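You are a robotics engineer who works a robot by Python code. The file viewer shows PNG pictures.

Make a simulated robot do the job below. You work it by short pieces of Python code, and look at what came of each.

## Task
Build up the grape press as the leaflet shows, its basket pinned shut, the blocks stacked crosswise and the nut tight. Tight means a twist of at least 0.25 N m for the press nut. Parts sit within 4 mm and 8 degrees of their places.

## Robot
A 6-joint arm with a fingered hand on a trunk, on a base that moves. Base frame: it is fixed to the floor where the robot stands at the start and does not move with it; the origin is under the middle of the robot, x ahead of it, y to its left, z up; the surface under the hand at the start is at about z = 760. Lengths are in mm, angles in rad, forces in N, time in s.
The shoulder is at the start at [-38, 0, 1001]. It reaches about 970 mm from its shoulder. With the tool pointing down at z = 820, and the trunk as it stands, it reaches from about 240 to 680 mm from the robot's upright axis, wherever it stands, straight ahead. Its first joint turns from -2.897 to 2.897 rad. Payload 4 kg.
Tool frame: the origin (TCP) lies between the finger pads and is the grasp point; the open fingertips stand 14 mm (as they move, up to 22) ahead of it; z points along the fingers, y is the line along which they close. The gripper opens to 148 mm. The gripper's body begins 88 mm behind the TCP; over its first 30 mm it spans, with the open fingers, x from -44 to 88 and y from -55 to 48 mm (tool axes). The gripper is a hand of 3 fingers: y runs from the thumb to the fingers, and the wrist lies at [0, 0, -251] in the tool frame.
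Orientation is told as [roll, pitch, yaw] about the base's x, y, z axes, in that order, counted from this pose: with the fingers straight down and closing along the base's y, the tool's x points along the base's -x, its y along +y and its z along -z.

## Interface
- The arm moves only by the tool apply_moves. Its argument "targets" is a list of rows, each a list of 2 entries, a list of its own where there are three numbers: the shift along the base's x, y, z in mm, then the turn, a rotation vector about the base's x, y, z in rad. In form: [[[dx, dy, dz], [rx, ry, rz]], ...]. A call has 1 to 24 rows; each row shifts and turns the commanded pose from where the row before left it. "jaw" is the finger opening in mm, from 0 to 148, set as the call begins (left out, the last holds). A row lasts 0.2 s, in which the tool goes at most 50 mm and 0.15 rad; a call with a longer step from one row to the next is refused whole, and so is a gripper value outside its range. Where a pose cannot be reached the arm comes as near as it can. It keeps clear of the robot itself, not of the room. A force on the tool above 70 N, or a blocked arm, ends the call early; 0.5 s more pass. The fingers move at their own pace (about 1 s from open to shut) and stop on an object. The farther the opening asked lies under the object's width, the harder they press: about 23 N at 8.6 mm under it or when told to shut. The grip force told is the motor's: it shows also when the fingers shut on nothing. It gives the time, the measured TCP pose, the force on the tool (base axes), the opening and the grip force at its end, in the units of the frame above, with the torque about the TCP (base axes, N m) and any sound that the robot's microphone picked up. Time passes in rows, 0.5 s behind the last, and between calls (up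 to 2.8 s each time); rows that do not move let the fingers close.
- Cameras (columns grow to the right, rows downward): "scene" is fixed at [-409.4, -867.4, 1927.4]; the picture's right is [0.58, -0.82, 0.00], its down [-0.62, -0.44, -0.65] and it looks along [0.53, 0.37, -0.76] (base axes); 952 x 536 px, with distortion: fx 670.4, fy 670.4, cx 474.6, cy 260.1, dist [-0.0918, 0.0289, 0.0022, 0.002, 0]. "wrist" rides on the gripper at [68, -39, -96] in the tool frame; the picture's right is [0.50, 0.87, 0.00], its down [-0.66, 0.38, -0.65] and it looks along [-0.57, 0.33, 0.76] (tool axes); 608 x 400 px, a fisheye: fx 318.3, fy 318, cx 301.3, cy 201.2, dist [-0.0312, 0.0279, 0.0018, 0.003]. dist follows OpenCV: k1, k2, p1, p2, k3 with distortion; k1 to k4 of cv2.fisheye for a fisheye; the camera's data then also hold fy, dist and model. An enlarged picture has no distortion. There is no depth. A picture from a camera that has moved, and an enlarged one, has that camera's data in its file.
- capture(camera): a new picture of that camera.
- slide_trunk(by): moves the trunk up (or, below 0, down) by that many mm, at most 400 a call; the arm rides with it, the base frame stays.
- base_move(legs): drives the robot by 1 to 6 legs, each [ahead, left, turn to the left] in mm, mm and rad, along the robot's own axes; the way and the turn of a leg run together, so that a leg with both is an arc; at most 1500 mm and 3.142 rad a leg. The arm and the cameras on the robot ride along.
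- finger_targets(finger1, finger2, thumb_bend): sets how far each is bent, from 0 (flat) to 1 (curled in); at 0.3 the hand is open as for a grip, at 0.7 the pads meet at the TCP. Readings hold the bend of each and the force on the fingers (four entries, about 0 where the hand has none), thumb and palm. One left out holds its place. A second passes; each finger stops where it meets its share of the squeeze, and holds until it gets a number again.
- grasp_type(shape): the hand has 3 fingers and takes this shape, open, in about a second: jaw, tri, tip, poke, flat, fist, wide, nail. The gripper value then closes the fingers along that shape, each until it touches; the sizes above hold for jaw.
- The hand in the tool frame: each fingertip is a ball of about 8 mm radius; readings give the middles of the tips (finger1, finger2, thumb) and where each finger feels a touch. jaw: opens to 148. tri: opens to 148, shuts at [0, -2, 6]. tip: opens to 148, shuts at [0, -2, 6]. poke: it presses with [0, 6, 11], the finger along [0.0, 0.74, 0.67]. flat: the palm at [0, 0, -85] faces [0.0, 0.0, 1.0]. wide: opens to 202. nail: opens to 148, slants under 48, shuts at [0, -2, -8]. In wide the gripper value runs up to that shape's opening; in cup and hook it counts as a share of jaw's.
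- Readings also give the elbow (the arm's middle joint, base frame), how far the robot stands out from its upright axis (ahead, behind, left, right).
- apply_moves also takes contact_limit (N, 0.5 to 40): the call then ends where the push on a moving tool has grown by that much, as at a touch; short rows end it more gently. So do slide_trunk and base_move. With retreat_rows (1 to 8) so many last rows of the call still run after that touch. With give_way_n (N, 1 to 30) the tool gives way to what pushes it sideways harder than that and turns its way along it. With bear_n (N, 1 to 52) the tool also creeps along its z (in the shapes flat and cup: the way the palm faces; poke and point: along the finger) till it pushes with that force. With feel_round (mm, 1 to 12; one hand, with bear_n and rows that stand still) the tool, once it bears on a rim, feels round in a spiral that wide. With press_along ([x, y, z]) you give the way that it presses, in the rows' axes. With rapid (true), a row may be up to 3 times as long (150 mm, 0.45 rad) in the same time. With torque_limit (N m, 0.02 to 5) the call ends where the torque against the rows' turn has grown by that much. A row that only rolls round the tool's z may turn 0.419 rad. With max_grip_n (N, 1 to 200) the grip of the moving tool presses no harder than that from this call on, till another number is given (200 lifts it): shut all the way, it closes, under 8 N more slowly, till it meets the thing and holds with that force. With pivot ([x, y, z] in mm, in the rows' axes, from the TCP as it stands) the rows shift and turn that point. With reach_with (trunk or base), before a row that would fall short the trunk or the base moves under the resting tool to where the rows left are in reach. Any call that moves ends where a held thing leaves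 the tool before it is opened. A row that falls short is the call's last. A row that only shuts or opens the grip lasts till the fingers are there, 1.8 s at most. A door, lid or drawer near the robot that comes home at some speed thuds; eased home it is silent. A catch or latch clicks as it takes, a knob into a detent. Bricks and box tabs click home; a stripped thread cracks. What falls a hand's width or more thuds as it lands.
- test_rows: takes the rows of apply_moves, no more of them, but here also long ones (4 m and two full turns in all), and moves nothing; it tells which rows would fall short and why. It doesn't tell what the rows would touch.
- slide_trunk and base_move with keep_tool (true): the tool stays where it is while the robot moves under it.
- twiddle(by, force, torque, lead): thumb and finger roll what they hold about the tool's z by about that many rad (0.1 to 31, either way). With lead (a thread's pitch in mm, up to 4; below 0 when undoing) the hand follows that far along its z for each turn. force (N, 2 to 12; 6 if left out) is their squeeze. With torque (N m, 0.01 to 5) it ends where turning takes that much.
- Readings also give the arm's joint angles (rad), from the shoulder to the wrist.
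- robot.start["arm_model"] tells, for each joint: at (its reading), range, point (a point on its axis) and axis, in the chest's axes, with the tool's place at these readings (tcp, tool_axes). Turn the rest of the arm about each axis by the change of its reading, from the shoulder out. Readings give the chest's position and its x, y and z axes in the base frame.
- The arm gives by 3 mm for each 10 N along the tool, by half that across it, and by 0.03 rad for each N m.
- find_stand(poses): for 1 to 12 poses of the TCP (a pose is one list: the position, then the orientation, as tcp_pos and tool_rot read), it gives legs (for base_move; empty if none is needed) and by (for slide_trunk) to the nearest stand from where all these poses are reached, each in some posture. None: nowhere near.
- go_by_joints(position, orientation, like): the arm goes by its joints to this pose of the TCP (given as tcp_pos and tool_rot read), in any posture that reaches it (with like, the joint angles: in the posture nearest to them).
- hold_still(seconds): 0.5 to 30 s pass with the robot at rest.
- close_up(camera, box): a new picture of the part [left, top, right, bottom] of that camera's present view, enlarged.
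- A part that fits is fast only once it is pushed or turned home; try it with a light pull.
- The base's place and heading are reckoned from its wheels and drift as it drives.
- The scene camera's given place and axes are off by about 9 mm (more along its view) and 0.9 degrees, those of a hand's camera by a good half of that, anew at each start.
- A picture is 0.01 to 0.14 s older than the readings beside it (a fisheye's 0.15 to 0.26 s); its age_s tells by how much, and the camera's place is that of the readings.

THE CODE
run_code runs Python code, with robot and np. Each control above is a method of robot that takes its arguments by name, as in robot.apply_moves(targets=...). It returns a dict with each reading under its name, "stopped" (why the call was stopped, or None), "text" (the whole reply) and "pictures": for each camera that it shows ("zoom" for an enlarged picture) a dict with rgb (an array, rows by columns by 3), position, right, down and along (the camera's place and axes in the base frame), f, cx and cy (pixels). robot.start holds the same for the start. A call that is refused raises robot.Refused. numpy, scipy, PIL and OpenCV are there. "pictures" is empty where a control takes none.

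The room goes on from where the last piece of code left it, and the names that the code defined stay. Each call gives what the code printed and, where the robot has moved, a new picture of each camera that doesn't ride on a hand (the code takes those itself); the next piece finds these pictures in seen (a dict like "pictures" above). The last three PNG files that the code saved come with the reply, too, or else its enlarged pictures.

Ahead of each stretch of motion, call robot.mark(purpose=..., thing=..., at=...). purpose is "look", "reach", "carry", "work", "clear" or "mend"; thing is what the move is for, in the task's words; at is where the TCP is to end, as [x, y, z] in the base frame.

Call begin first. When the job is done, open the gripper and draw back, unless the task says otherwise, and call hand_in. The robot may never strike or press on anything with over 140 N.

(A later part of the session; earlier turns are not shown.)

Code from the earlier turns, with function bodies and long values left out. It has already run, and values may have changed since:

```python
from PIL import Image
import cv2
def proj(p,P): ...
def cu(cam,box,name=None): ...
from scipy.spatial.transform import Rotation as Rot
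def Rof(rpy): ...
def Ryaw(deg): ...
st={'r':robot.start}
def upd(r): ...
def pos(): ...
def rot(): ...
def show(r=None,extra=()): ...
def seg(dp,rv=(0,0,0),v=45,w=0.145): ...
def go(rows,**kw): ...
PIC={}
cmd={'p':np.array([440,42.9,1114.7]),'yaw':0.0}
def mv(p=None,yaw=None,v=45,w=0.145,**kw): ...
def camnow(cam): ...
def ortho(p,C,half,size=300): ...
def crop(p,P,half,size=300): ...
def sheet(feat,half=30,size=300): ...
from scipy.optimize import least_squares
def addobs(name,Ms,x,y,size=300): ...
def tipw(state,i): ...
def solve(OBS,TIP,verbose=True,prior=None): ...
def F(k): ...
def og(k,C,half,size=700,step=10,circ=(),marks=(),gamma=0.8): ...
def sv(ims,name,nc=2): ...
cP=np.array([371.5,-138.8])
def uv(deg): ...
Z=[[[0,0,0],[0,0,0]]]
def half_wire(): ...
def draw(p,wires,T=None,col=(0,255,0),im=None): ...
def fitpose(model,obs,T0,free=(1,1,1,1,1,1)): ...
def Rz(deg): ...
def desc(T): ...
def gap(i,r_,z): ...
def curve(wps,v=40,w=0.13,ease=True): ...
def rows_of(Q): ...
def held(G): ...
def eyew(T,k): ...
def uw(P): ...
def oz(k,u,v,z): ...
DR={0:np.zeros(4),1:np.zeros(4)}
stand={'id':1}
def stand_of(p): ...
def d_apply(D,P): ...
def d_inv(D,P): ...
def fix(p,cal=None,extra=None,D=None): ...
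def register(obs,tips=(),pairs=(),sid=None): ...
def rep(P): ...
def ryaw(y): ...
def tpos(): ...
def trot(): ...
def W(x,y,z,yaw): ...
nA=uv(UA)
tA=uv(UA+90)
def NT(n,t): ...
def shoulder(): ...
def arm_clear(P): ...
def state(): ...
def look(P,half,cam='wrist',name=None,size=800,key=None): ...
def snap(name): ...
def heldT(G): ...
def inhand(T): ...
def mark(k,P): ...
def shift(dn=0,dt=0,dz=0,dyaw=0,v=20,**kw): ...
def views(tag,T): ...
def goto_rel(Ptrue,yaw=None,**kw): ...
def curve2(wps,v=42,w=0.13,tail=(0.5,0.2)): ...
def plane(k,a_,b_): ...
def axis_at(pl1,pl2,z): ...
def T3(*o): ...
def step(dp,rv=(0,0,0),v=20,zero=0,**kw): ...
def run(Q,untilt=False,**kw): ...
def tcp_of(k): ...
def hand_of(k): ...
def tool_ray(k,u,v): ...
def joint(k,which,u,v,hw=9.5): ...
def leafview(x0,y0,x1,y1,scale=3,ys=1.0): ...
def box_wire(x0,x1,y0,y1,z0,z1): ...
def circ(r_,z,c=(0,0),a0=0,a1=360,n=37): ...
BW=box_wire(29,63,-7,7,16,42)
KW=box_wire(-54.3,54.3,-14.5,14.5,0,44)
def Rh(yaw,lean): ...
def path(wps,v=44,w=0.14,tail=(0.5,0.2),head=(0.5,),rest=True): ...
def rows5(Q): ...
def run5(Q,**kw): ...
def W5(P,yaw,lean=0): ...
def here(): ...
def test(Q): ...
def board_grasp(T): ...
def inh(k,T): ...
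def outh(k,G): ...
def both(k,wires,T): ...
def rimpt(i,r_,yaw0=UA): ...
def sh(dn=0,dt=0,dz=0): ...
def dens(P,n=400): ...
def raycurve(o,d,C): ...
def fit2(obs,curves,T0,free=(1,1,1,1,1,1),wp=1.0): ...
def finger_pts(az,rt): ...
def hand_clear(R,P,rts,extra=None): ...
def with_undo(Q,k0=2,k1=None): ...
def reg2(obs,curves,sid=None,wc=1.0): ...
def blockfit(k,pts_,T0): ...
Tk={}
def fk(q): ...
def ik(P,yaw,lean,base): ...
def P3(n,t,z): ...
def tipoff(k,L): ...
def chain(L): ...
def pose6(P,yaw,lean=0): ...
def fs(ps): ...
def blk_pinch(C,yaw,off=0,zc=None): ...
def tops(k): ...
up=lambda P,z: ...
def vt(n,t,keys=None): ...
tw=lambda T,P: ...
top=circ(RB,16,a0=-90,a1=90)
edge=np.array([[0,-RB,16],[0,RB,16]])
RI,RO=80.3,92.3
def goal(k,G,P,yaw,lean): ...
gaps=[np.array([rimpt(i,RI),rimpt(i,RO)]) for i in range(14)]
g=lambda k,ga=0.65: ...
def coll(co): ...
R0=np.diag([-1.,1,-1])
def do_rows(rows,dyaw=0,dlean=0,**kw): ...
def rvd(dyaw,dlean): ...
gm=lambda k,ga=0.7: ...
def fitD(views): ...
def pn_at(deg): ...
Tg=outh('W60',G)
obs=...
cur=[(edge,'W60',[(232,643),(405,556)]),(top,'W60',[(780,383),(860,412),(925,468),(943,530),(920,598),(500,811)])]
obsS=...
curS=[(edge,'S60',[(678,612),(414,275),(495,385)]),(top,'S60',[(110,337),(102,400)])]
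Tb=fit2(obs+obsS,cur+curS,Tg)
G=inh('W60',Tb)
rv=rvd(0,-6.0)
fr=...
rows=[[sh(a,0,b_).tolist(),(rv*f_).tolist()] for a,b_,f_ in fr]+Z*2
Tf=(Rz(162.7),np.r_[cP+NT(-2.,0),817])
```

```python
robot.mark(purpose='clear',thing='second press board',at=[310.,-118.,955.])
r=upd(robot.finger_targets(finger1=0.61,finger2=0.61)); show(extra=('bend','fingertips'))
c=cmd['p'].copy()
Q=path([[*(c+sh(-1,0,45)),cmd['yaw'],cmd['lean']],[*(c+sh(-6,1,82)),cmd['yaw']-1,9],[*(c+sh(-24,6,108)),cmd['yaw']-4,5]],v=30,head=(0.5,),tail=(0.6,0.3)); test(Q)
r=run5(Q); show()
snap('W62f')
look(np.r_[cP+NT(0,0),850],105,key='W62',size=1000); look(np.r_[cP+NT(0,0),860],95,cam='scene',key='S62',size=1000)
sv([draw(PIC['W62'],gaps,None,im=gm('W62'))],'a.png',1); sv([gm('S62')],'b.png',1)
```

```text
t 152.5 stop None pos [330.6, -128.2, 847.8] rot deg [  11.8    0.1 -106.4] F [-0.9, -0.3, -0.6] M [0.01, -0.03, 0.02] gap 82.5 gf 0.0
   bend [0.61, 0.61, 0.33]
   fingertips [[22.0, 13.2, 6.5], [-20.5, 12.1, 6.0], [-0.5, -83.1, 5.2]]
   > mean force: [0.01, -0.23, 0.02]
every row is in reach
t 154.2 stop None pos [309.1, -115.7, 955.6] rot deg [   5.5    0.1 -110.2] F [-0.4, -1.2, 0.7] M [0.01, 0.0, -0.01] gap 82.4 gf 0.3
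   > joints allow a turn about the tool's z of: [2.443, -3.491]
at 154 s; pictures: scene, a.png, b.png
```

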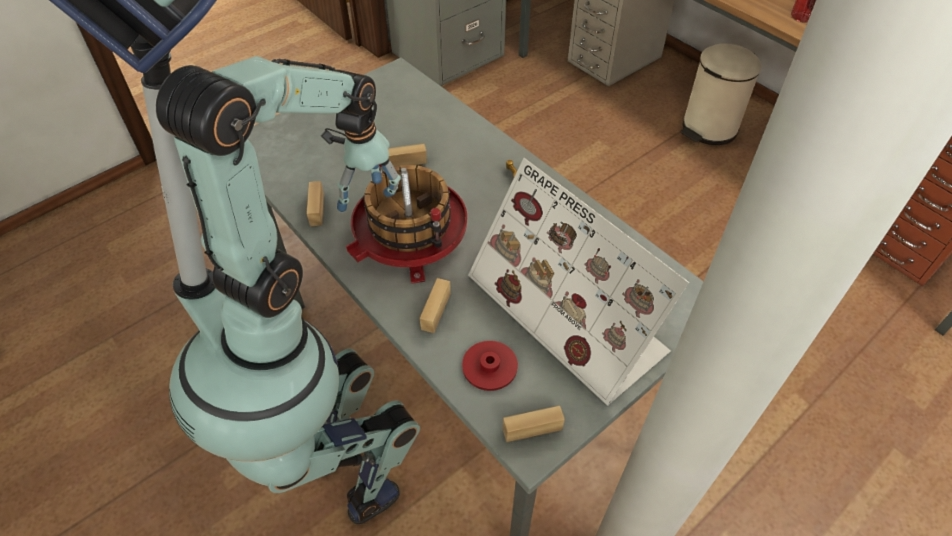

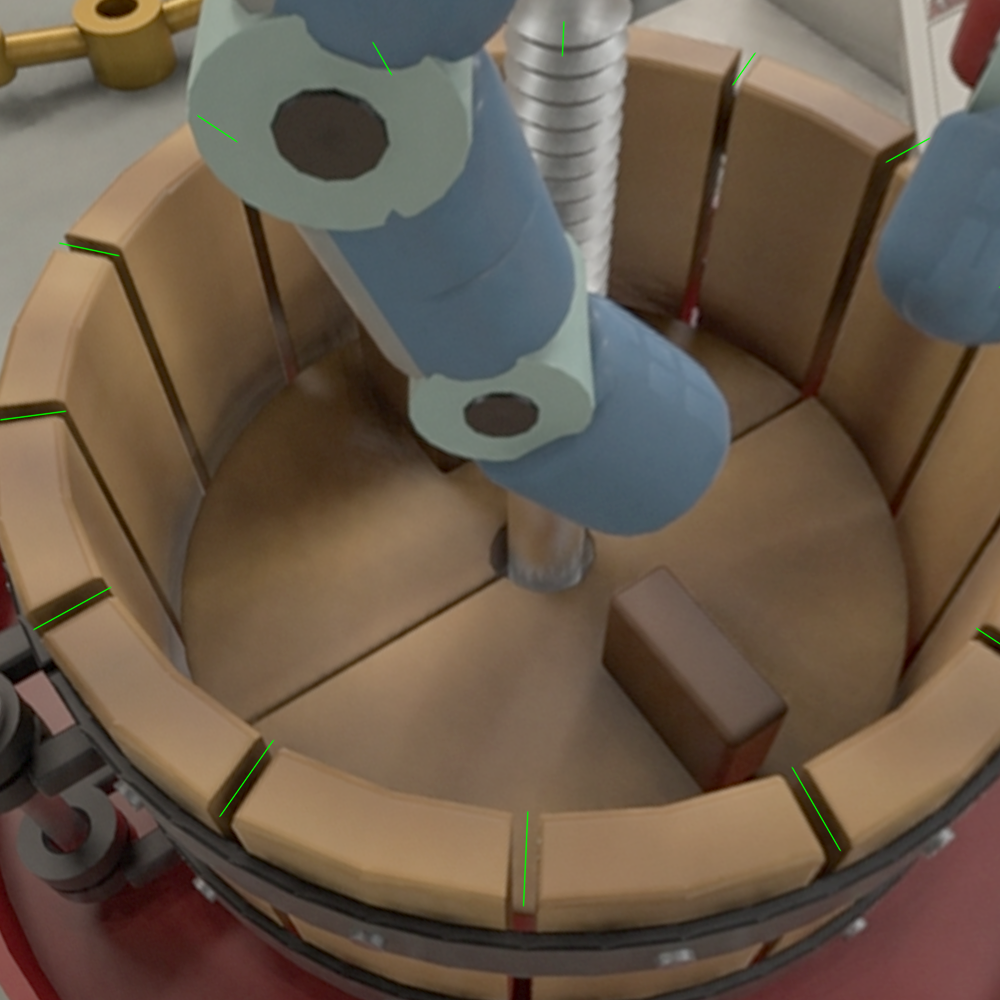

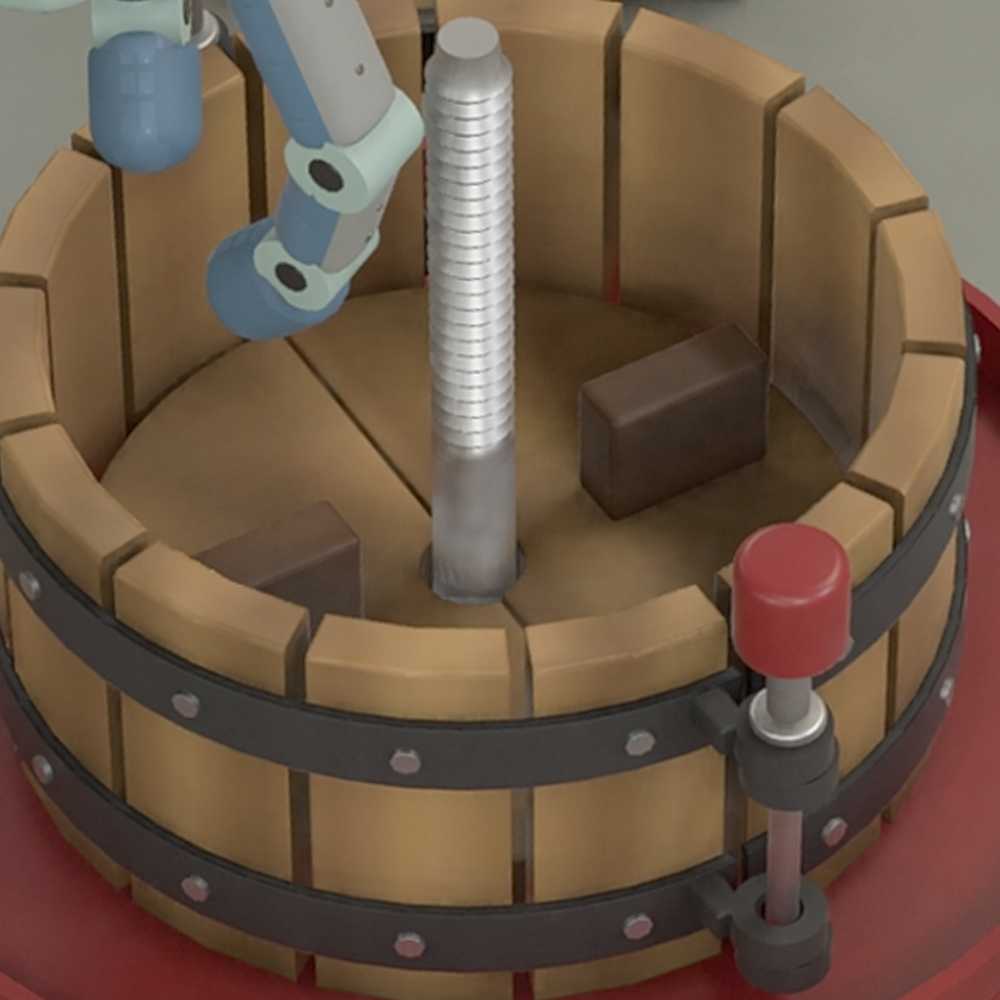

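```python
D3m=np.array([-3.1,-0.33,0.55,-0.67]); DR[3]=D3m.copy()
print([ (np.array(w).shape,np.round(w[0],1).tolist()) for w in KW]); desc(Tk[1])
def blk_grasp(T,yaw,off,zc=6.):
    """TCP for the end-face pinch: contact zc under the top, off toward +tool y"""
    return np.r_[T[1][:2]+uv(yaw+90)*(off-36),804-zc+6]
k1y=-138.7; gk=blk_grasp(Tk[1],k1y,4); print(gk,gk[:2]@nA,gk[:2]@tA)
Q=path([W5(np.r_[NT(283,55),952],-120,2),W5(np.r_[NT(252,160),915],-134,0),W5(gk+[0,0,48],k1y,0)],v=42,head=(0.6,),tail=(0.6,0.25)); print(len(Q)); test(Q)
robot.mark(purpose='reach',thing='first block',at=[float(v) for v in rep(gk)])
r=run5(Q,jaw=148); show(extra=('bend','fingertips'))
snap('W63f'); Cb=np.r_[Tk[1][1][:2],785]
look(Cb,85,key='W63'); look(Cb+[0,0,20],100,cam='scene',key='S63')
sv([draw(PIC['W63'],KW,Tk[1]),draw(PIC['S63'],KW,Tk[1])],'a.png')
Image.fromarray(PIC['W63f']['rgb']).resize((1216,800),Image.LANCZOS).save('w.png')
```

```text
[((5, 3), [-54.3, -14.5, 0.0]), ((5, 3), [-54.3, -14.5, 44.0]), ((2, 3), [-54.3, -14.5, 0.0]), ((2, 3), [-54.3, 14.5, 0.0]), ((2, 3), [54.3, -14.5, 0.0]), ((2, 3), [54.3, 14.5, 0.0])]
  at [309.7 104.3 760. ] ZYX deg [41.3  0.   0. ]
[288.56977421 128.36625263 804.        ] 243.770233412592 200.8145480418335
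11
every row is in reach
t 156.7 stop None pos [291.0, 125.9, 849.6] rot deg [   0.3    0.2 -138.3] F [0.1, -1.3, 1.0] M [0.0, 0.01, 0.0] gap 146.5 gf 0.0
   bend [0.3, 0.3, 0.3]
   fingertips [[71.1, 41.8, 6.4], [-70.5, 40.4, 6.3], [0.9, -81.2, 5.7]]
   > joints allow a turn about the tool's z of: [1.222, -4.712]
at 157 s; pictures: scene, a.png, w.png
```

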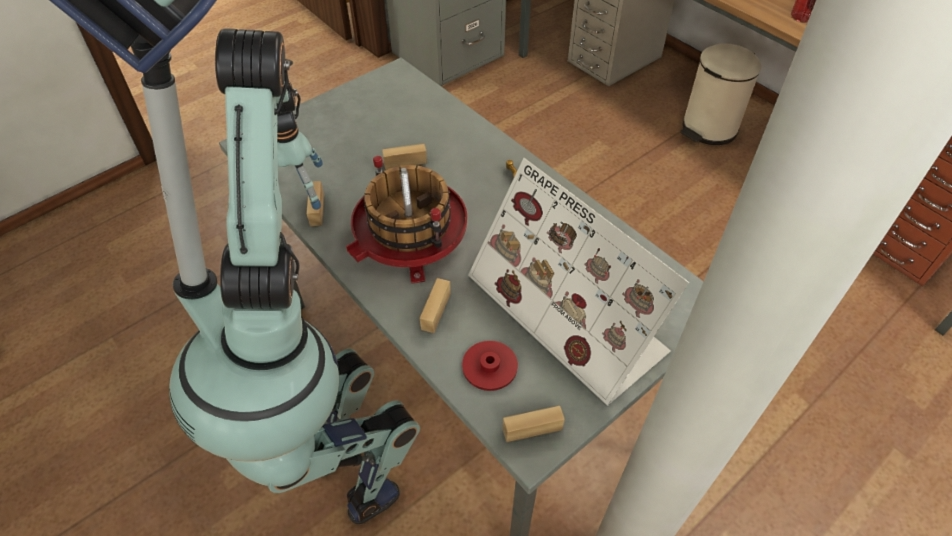

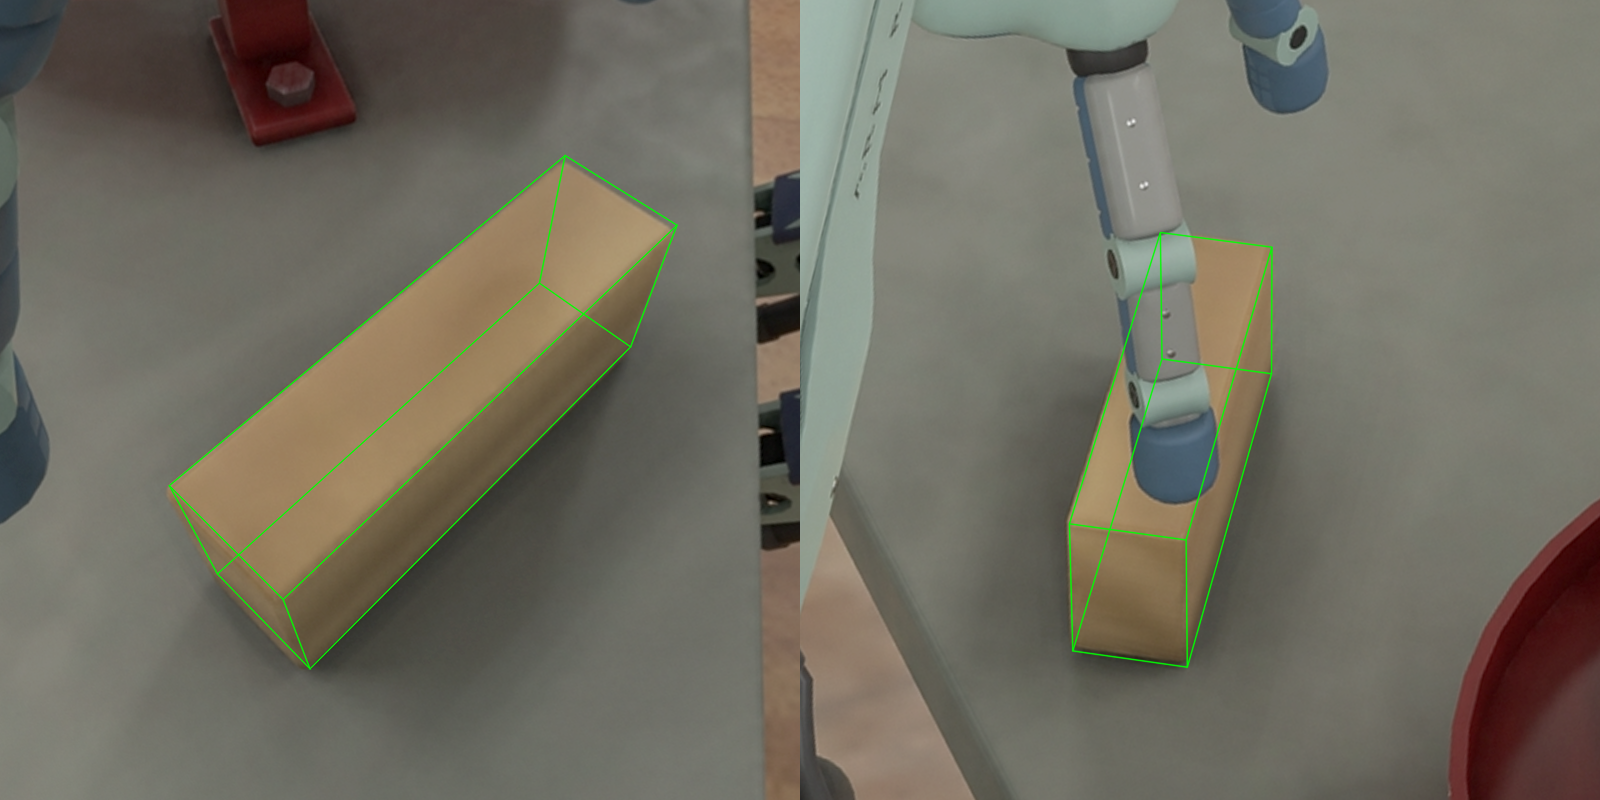

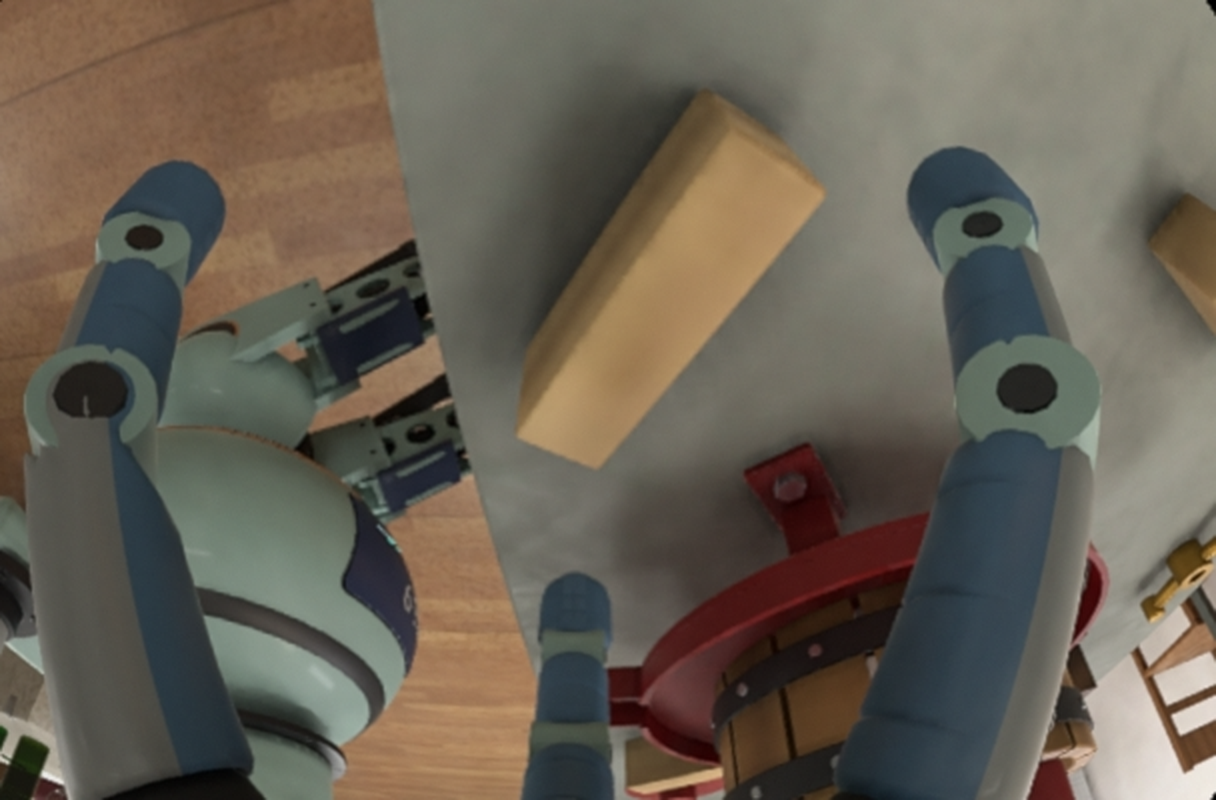

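```python
from scipy.ndimage import map_coordinates, gaussian_filter
BH=np.array([54.3,14.5,22.])
def box_edges():
    E_=[]
    for ax in range(3):
        o=[i for i in range(3) if i!=ax]
        for s1 in (-1,1):
            for s2 in (-1,1):
                a=np.zeros(3); a[o[0]]=s1*BH[o[0]]; a[o[1]]=s2*BH[o[1]]; b=a.copy(); a[ax]=-BH[ax]; b[ax]=BH[ax]
                n1=np.zeros(3); n1[o[0]]=s1; n2=np.zeros(3); n2[o[1]]=s2
                E_.append((a+[0,0,22],b+[0,0,22],n1,n2))
    return E_
BE=box_edges()
def woodish(c): return (c[...,0]>c[...,2]*1.35)&(c[...,0]>c[...,1]*1.08)&(c[...,1]>c[...,0]*0.62)
def edgefit(T0,views,free=(1,1,1,1,1,1),search=(5,2.5,1.5),mask=None,rnd=0.45,ret=False):
    free=np.array(free,bool); Tc=T0; ims={k:gaussian_filter(PIC[k]['rgb'].astype(float),(1.2,1.2,0)) for k in views}; cams={k:F(k) for k in views}
    for sr in search:
        M=[]
        for k in views:
            q=cams[k]; o=np.array(q['position']); im=ims[k]
            for a,b,n1,n2 in BE:
                mid=Tc[0]@((a+b)/2)+Tc[1]; v=o-mid; f1=(Tc[0]@n1)@v; f2=(Tc[0]@n2)@v
                if f1*f2>=0: continue
                n=int(np.linalg.norm(b-a)/3.5)
                for s in np.linspace(0.1,0.9,n):
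                    m=a+s*(b-a)-rnd*(n1+n2)*0.7; P=Tc[0]@m+Tc[1]
                    if mask and not mask(k,P): continue
                    u0,u1,uc=proj(q,[P,P+Tc[0]@(b-a)*0.01,Tc[0]@[0,0,22]+Tc[1]]); tn=(u1-u0)/np.linalg.norm(u1-u0); nn=np.array([-tn[1],tn[0]])
                    if nn@(u0-uc)<0: nn=-nn
                    ppm=q['f']/np.linalg.norm(P-o); ss=np.arange(-(sr+2)*ppm,(sr+2)*ppm,0.5); U=u0+ss[:,None]*nn
                    if U.min()<3 or U[:,0].max()>im.shape[1]-4 or U[:,1].max()>im.shape[0]-4: continue
                    C_=np.stack([map_coordinates(im[...,c],[U[:,1],U[:,0]],order=1) for c in range(3)],1)
                    f_=np.c_[np.log(C_.sum(1)+10)*0.5,np.log((C_[:,0]+5)/(C_[:,2]+5))]
                    gr=np.linalg.norm(f_[6:]-f_[:-6],axis=1); sm=(ss[6:]+ss[:-6])/2; gr[np.abs(sm)>sr*ppm]=0; j=np.argmax(gr)
                    ci=C_[max(0,j+3-int(2*1.5*ppm))]; co=C_[min(len(C_)-1,j+3+int(2*1.5*ppm))]
                    if gr[j]<0.04 or not woodish(ci) or co[2]>co[0]*1.08: continue
                    M.append((k,m,u0+sm[j]*nn,nn,ppm))
        def mk(z):
            y=np.zeros(6); y[free]=z; Rr=Rot.from_rotvec(y[:3]).as_matrix(); c=Tc[0]@[0,0,22]; return Rr@Tc[0],Tc[1]+c-Rr@c+y[3:]
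        def res(z):
            R,t=mk(z); out=[]
            for k in views:
                Mk=[x_ for x_ in M if x_[0]==k]
                if not Mk: continue
                U=proj(cams[k],np.array([x_[1] for x_ in Mk])@R.T+t); out+=list(((U-np.array([x_[2] for x_ in Mk]))*np.array([x_[3] for x_ in Mk])).sum(1)/np.array([x_[4] for x_ in Mk]))
            return np.array(out)
        s=least_squares(res,np.zeros(free.sum()),x_scale=np.array([.02,.02,.02,1,1,1])[free],loss='cauchy',f_scale=0.4); Tc=mk(s.x)
    print('n',{k:sum(x_[0]==k for x_ in M) for k in views},'med res %.2f'%np.median(np.abs(s.fun)),'inl',(np.abs(s.fun)<0.6).sum())
    edgefit.M=M
    return Tc
def efdraw(k,T,rim=False):
    im=both(k,KW,T) if rim else draw(PIC[k],KW,T)
    for kk,m,u,nn,pp in edgefit.M:
        if kk==k: cv2.circle(im,(int(round(u[0])),int(round(u[1]))),2,(255,0,0),-1)
    return im
Ta=edgefit(Tk[1],['W63'],free=(0,0,1,1,1,0)); desc(Ta)
Tf_=edgefit(Tk[1],['W63']); desc(Tf_)
Rt,Pt=hand_of('W63'); print(Pt,here(),tpos())
sv([efdraw('W63',Tf_)],'a.png',1)
```

```text
n {'W63': 102} med res 0.19 inl 63
  at [310.5 105.8 760. ] ZYX deg [40.9  0.   0. ]
n {'W63': 102} med res 0.06 inl 102
  at [310.4 106.4 761.5] ZYX deg [41.1  -0.46  1.16]
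[293.35785106 125.66640107 849.75265347] [288.56977421 128.36625263 852.        ] [292.88768827 126.81546587 850.15      ]
at 157 s; pictures: a.png
```

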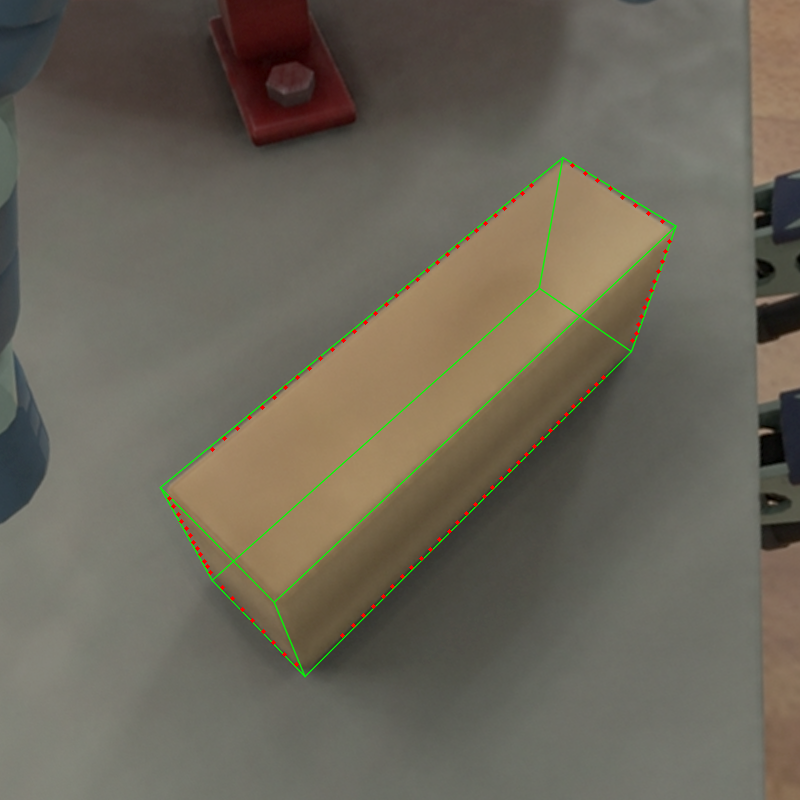

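```python
cmd['p']=pos().copy()
def yaw_of(k): return Rot.from_matrix(hand_of(k)[0]@R0.T).as_euler('xyz',degrees=True)
def down_to_block(k,T,off,zc,yaw_hint):
    Rt,Pt=hand_of(k); yb=Rot.from_matrix(T[0]).as_euler('ZYX',degrees=True)[0]
    yb=yaw_hint+((yb-yaw_hint+90)%180-90); dy=(yb-yaw_of(k)[2]+180)%360-180
    top_=T[0]@[0,0,44]+T[1]; P=np.r_[top_[:2]+uv(yb+90)*(off-36),top_[2]-zc+6]
    d=Rz(-DR[stand['id']][3])@(P-Pt); print('move',d.round(1),'turn',round(dy,2))
    c=cmd['p']
    return path([[*(c+[d[0]*0.8,d[1]*0.8,d[2]*0.45]),cmd['yaw']+dy*0.8,0],[*(c+d),cmd['yaw']+dy,0]],v=18,head=(0.6,),tail=(0.6,0.3))
Tm=(Ta[0],(Ta[1]+Tf_[1])/2)
Q=down_to_block('W63',Tm,4,7,k1y)
r=run5(Q); show()
look(Cb+[0,0,8],85,key='W64'); T64=edgefit(Tm,['W64']); Gp=inh('W64',T64); print('top centre in hand',(Gp[0]@[0,0,44]+Gp[1]).round(1),Rot.from_matrix(Gp[0]).as_euler('ZYX',degrees=True).round(1))
sv([efdraw('W64',T64)],'a.png',1)
```

```text
move [ -3.9   4.6 -46. ] turn -0.2
t 158.0 stop None pos [289.6, 131.6, 802.5] rot deg [   0.3    0.2 -138.3] F [0.1, 0.1, -0.6] M [0.01, 0.04, 0.02] gap 146.5 gf 0.1
   > joints allow a turn about the tool's z of: [1.047, -4.712]
n {'W64': 96} med res 0.08 inl 96
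top centre in hand [-0.6 32.7 -0.1] [  -0.     0.4 -178.6]
at 158 s; pictures: scene, a.png
```

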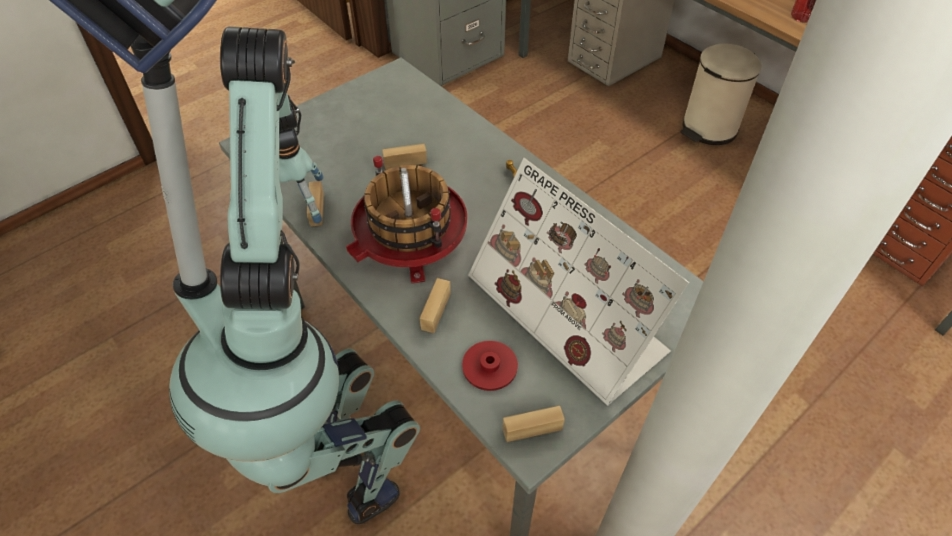

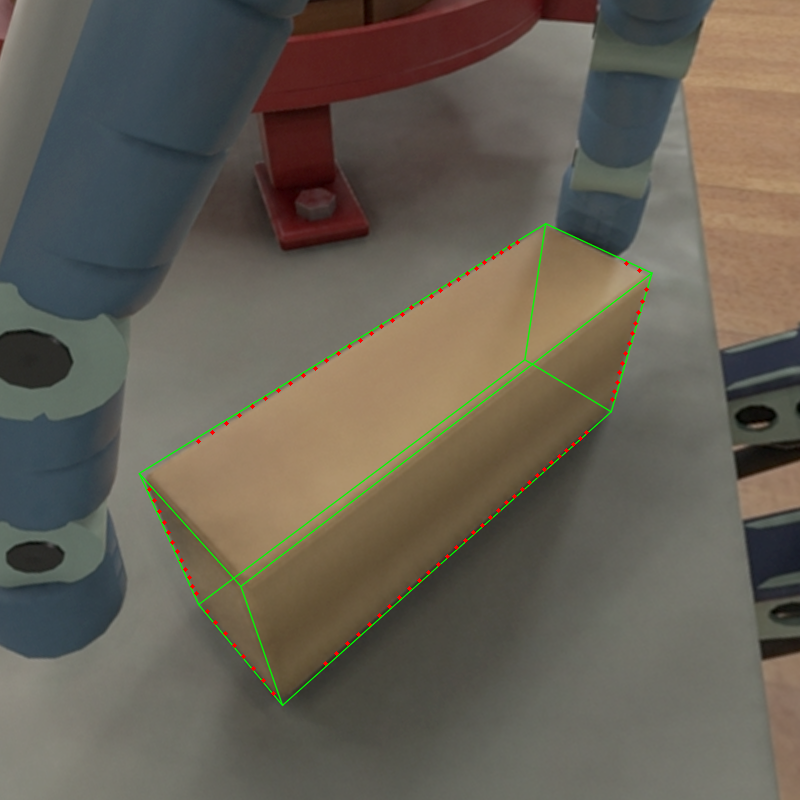

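```python
r=upd(robot.finger_targets(finger1=0.5,finger2=0.5,thumb_bend=0.2)); show(extra=('bend','finger forces','fingertips'))
look(Cb+[0,0,8],85,key='W65'); T65=edgefit(T64,['W65'],search=(8,4,2,1.5)); Gp=inh('W65',T65); desc(T65); print('top centre in hand',(Gp[0]@[0,0,44]+Gp[1]).round(1),Rot.from_matrix(Gp[0]).as_euler('ZYX',degrees=True).round(1))
look(Cb+[0,0,40],120,cam='scene',key='S65')
sv([efdraw('W65',T65),draw(PIC['S65'],KW,T65)],'a.png')
```

```text
t 159.1 stop None pos [289.5, 131.4, 802.9] rot deg [   0.3    0.1 -138.2] F [-0.6, -1.0, 1.7] M [-0.07, 0.02, 0.04] gap 123.9 gf 7.5
   bend [0.37, 0.37, 0.31]
   finger forces [6.8, 7.1, 0.1, 0.1, 0.0, 0.1]
   fingertips [[60.5, 31.9, 8.9], [-60.8, 31.0, 8.8], [0.4, -92.9, -0.5]]
   > mean force: [0.26, -0.24, 0.44]
   > touch: [[55.5, 31.5, 6.9], [-54.7, 32.0, 8.0], -]
n {'W65': 83} med res 0.07 inl 83
  at [310.2 112.  760.8] ZYX deg [40.9  -0.25  0.78]
top centre in hand [ 2.1 27.6 -0.8] [   0.2    0.2 -178.8]
at 159 s; pictures: scene, a.png
```

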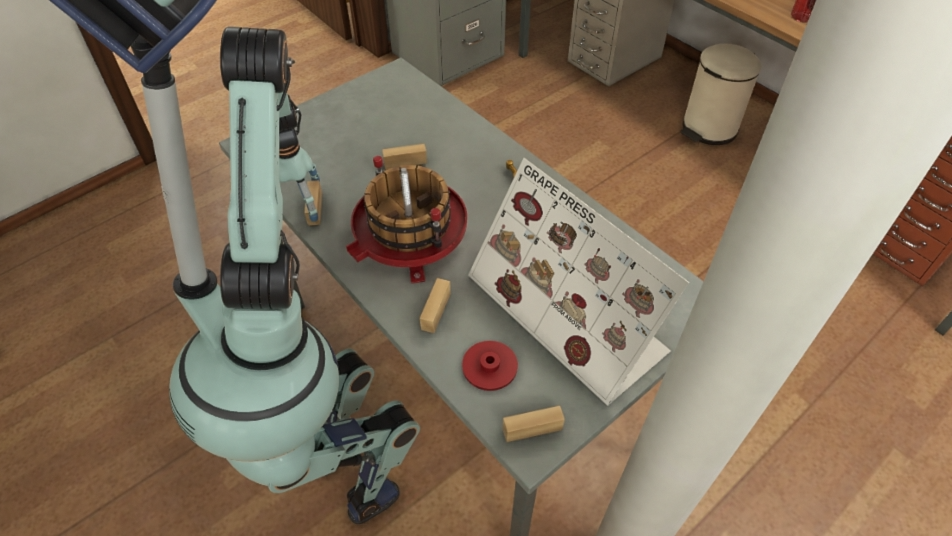

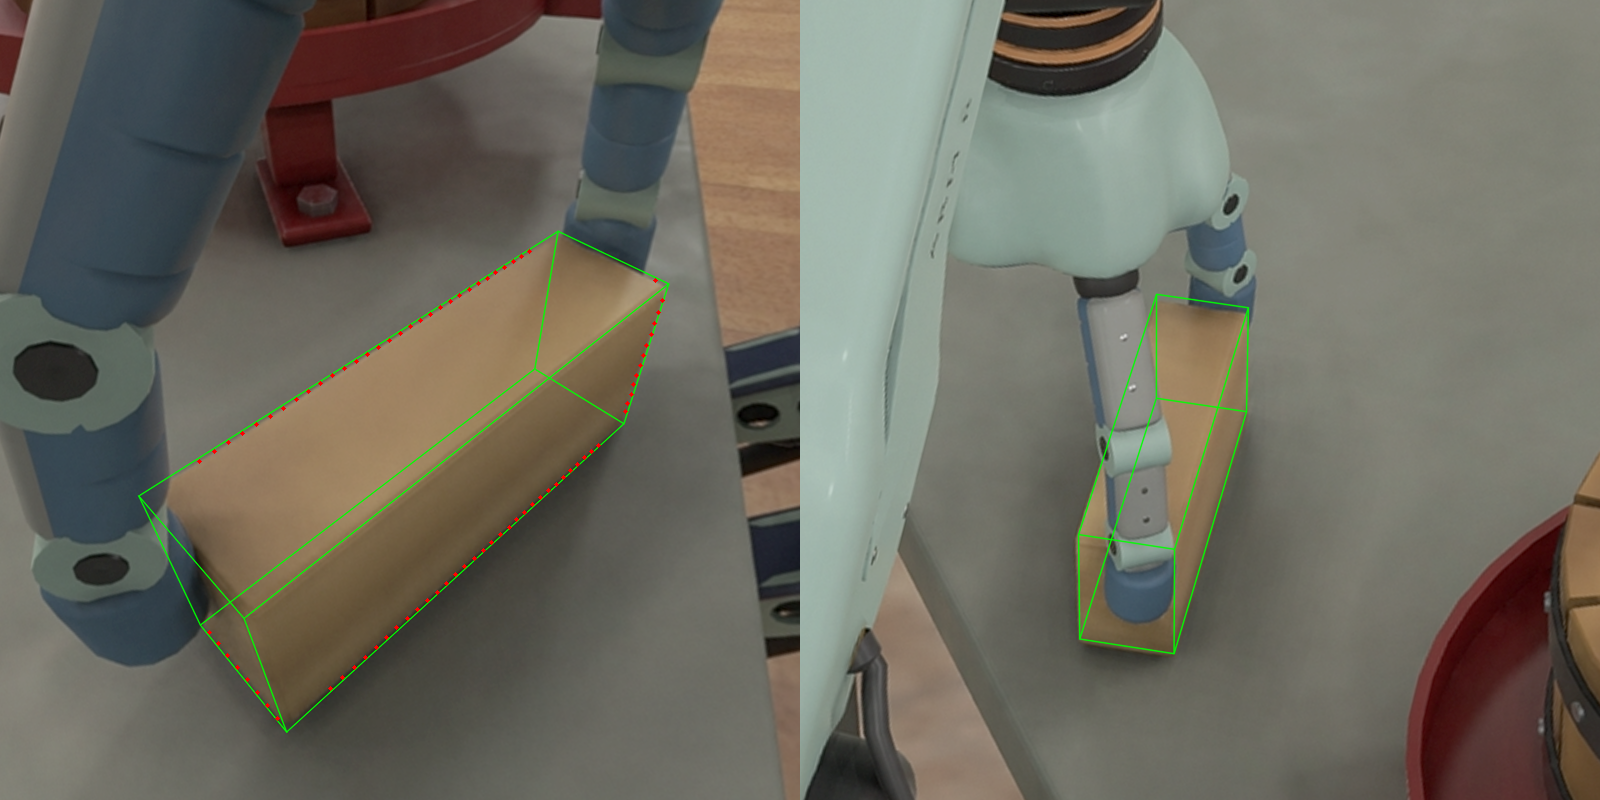

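```python
Gk=(Gp[0],Gp[1]-[1.5,0,0])
def box_pts(step=6):
    P=[]
    for a,b,_,_ in BE: P+=list(a+np.linspace(0,1,int(np.linalg.norm(b-a)/step)+2)[:,None]*(b-a))
    return np.array(P)
BP=box_pts()
def cyld(Q_,c,r0,r1,z0,z1):
    rr=np.hypot(*(Q_[:,:2]-c).T); return np.hypot(np.maximum(np.maximum(r0-rr,rr-r1),0),np.maximum(np.maximum(z0-Q_[:,2],Q_[:,2]-z1),0)).min()
def path_clear(Q,rts,G=None,pts=None):
    out={}; D=DR[stand['id']]
    Qd=np.stack([np.interp(np.linspace(0,len(Q)-1,3*len(Q)),np.arange(len(Q)),Q[:,i]) for i in range(5)],1)
    for q in Qd:
        R=Rh(q[3]+D[3],q[4]); P=d_apply(D,q[:3])
        for k,v in hand_clear(R,P,rts).items():
            for o,d in v.items(): out[k+'-'+o]=min(out.get(k+'-'+o,99),d)
        if G is not None:
            W_=((BP if pts is None else pts)@G[0].T+G[1])@R.T+P
            for o,d in dict(wall=cyld(W_,cP,79.5,93,809,899.5),sp=cyld(W_,cP,0,8,809,970),pin=min(cyld(W_,cP+s*107.8*tA,0,11,809,928.5) for s in (1,-1)),tray=cyld(W_,cP,0,132,780,825)).items():
                if d<25: out['held-'+o]=min(out.get('held-'+o,99),round(d))
    print(out)
def tcp_for(G,Pbot,yaw,lean=0): return np.array(Pbot)-Rh(yaw,lean)@G[1]
yL=-195.5; PLb=np.r_[cP+NT(0,37.3),833]
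hv=tcp_for(Gk,PLb+[0,0,73],yL); print(hv,uw(hv))
c=here()
Q=path([W5(c+[0,0,35],k1y-3,0),W5(np.r_[cP+NT(-140,195),925],-160,0),W5(np.r_[cP+NT(-70,100),982],-186,0),W5(hv+[*NT(-12,2),28],yL+1,0),W5(hv,yL,0)],v=38,head=(0.4,0.7),tail=(0.6,0.3,0.15)); print(len(Q)); test(Q); path_clear(Q,(69,69,95),Gk)
```

```text
[387.87673878 -76.9686786  949.22047293] [-0.74257771 63.95903734]
15
every row is in reach
{'held-pin': 12, 'held-sp': 14, 'held-wall': 8}
at 159 s; pictures: scene
```

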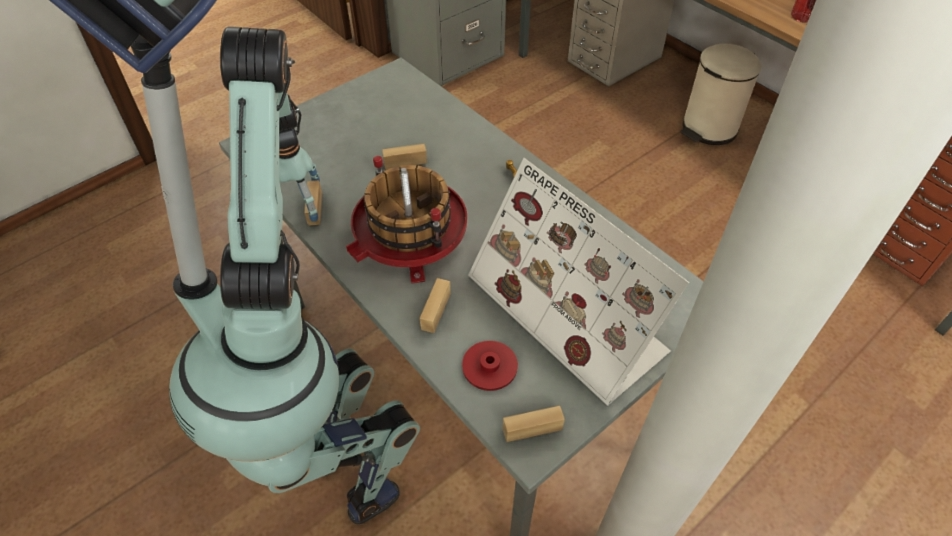

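```python
Q=path([W5(c+[0,0,40],k1y-3,0),W5(np.r_[cP+NT(-142,195),940],-160,0),W5(np.r_[cP+NT(-72,98),990],-186,0),W5(hv+[*NT(-12,2),30],yL+1,0),W5(hv,yL,0)],v=38,head=(0.4,0.7),tail=(0.6,0.3,0.15)); path_clear(Q,(69,69,95),Gk)
robot.mark(purpose='carry',thing='first block',at=[float(v) for v in rep(tcp_for(Gk,PLb,yL))])
r=run5(Q); show(extra=('bend','finger forces','fingertips'))
snap('W66f'); Tg=outh('W66f',Gk); desc(Tg); print(uw(Tg[1]))
look(np.r_[cP+NT(0,15),905],105,key='W66',size=1000); look(np.r_[cP+NT(0,30),925],120,cam='scene',key='S66',size=1000)
T66=edgefit(Tg,['W66'],search=(5,3,1.5)); desc(T66)
sv([draw(PIC['W66'],gaps,None,im=efdraw('W66',T66))],'a.png',1); sv([both('S66',KW,T66)],'b.png',1)
```

```text
{'held-pin': 20, 'held-sp': 14, 'held-wall': 8}
t 162.1 stop None pos [389.5, -76.5, 948.1] rot deg [  0.3  -0.1 164.8] F [-0.3, 0.5, 0.0] M [0.05, -0.02, 0.03] gap 124.7 gf 6.9
   bend [0.37, 0.37, 0.31]
   finger forces [6.7, 6.7, 0.0, 0.0, 0.0, 0.1]
   fingertips [[60.5, 31.9, 8.9], [-60.8, 31.0, 8.8], [0.4, -92.9, -0.5]]
   > touch: [[56.1, 32.1, 6.5], [-54.2, 30.9, 7.4], -]
   > joints allow a turn about the tool's z of: [0.873, -5.061]
  at [ 381.5 -103.4  906. ] ZYX deg [-16.02   0.01   1.03]
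[ 0.21273772 36.77381979]
n {'W66': 76} med res 0.09 inl 71
  at [ 383.2 -104.6  905.5] ZYX deg [-16.94  -0.02   0.28]
at 162 s; pictures: scene, a.png, b.png
```

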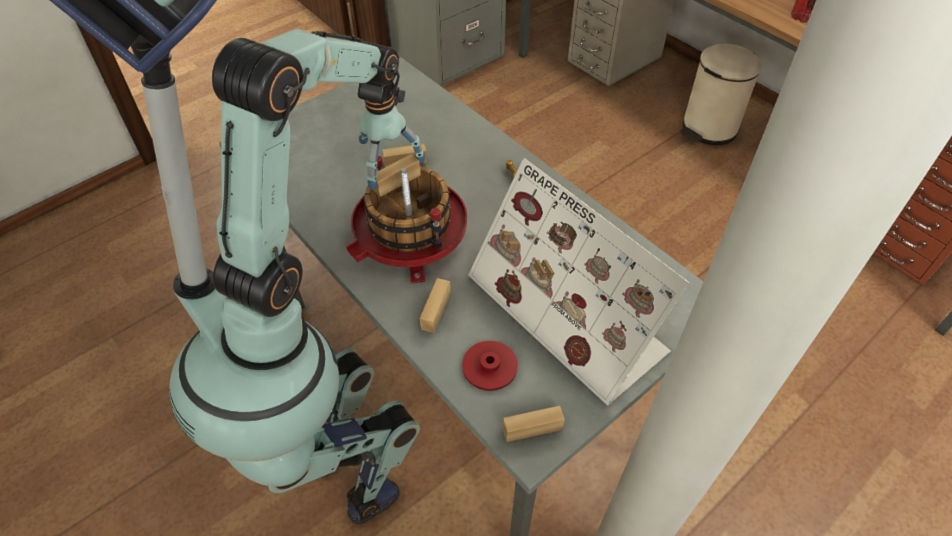

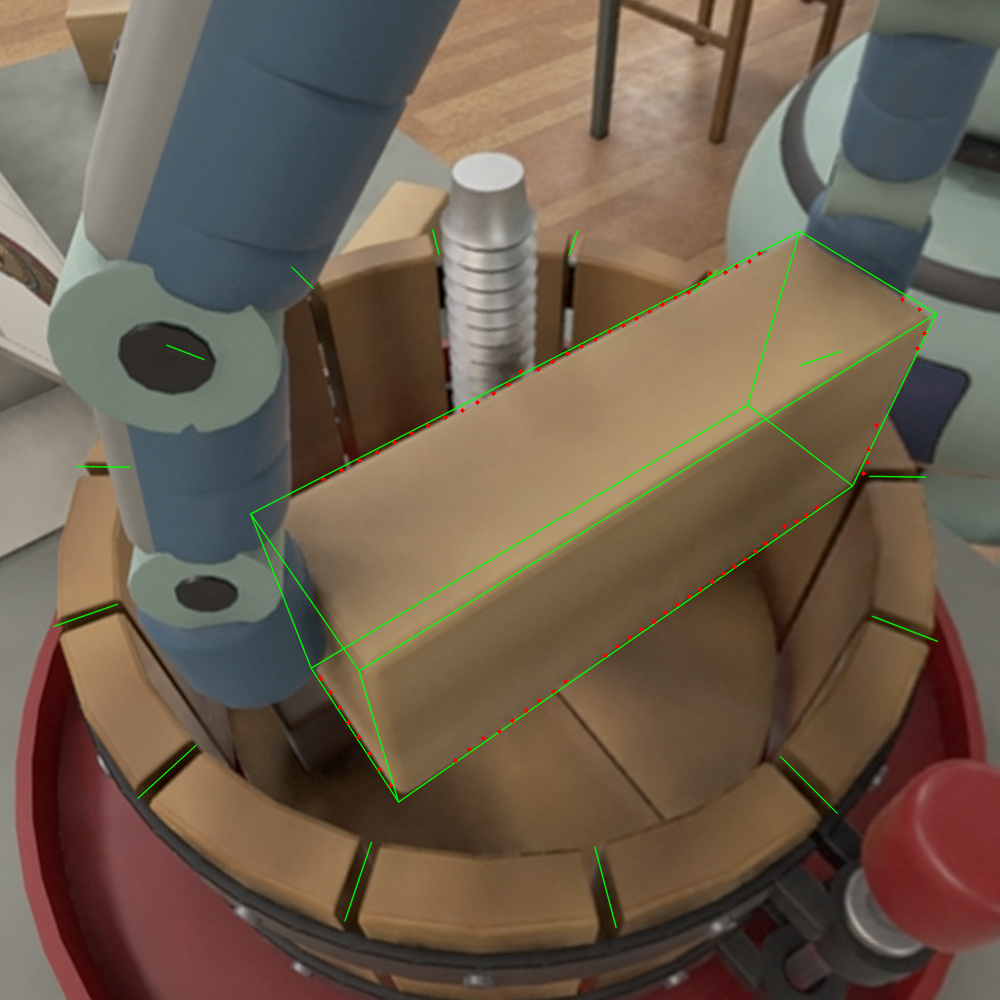

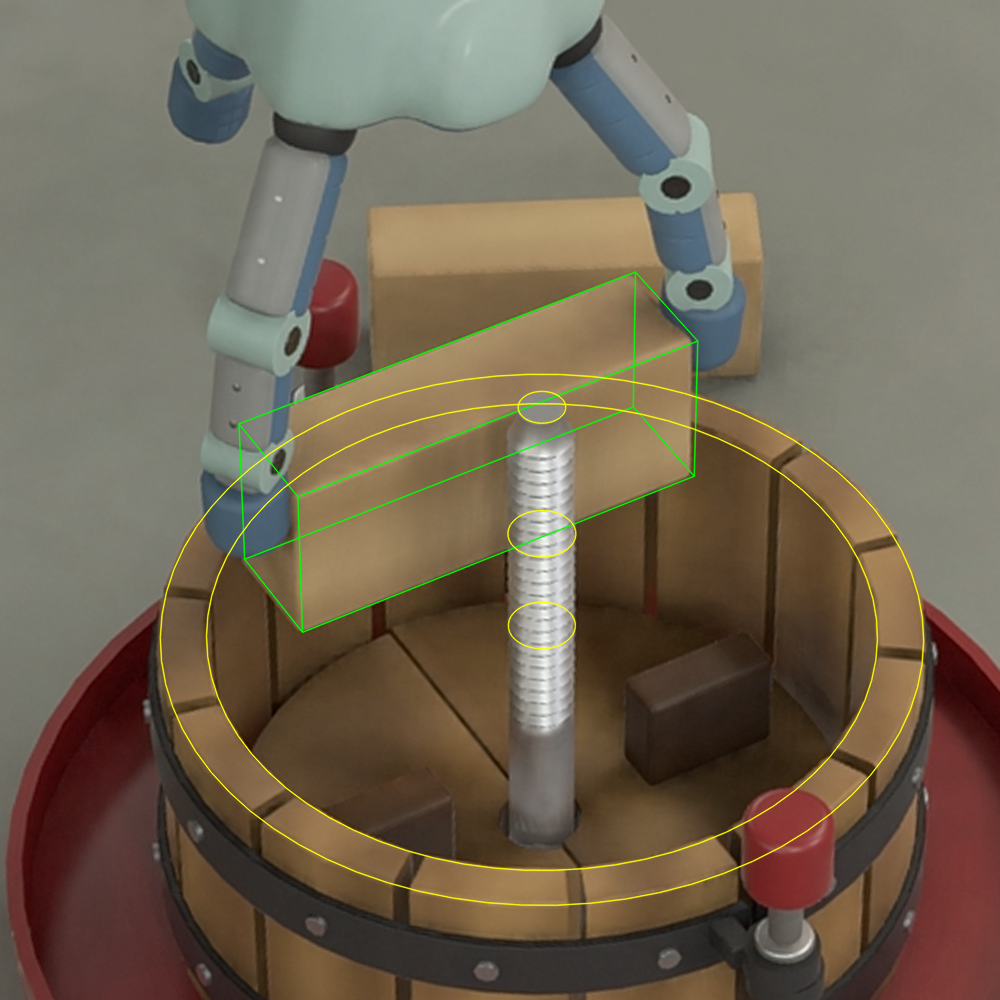

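```python
def regrim(k,pts,extra=()):
    U=proj(F(k),[rimpt(i,RI) for i in range(14)]); obs=[]
    for x,y in pts:
        i=int(np.argmin(np.hypot(U[:,0]-x,U[:,1]-y))); obs.append((rimpt(i,RI),k,x,y))
    reg2(obs+list(extra),[])
Gk=inh('W66',T66)
regrim('W66',[(601,848),(368,846),(192,749),(121,610),(783,755),(872,617),(868,476),(570,259),(316,290)],[('spt','W66',489,172)])
T66=edgefit(outh('W66',Gk),['W66','S66'],search=(3,2,1.5)); desc(T66); print(uw(T66[1]))
Gk=inh('W66',T66); print('top centre in hand',(Gk[0]@[0,0,44]+Gk[1]).round(1),Rot.from_matrix(Gk[0]).as_euler('ZYX',degrees=True).round(1))
Rt,Pt=hand_of('W66'); print(uw(Pt),Pt[2],yaw_of('W66'))
for tip in st['r']['fingertips']: w=Rt@tip+Pt; print(uw(w).round(1),np.linalg.norm(uw(w)).round(1))
sv([efdraw('W66',T66,True),efdraw('S66',T66,True)],'a.png'); Image.open('a.png').resize((1800,900),Image.LANCZOS).save('a.png')
```

```text
drift [-3.53 -0.78  0.86 -0.76] pts [0.7 0.9 0.9 0.8 0.6 0.2 0.5 0.7 0.7 0.3] curves []
n {'W66': 76, 'S66': 75} med res 0.19 inl 126
  at [ 382.4 -104.8  905.9] ZYX deg [-16.73  -0.46  -0.13]
[ 1.44919786 35.70692748]
top centre in hand [ 1.4 27.3 -0.5] [   0.8    0.7 -179.9]
[-0.15766951 63.16121964] 949.3888258897654 [  0.21363451  -0.24025094 164.11035568]
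[60.1 30.8] 67.5
[-61.2  32.5] 69.3
[  0.9 156.1] 156.1
at 162 s; pictures: a.png
```

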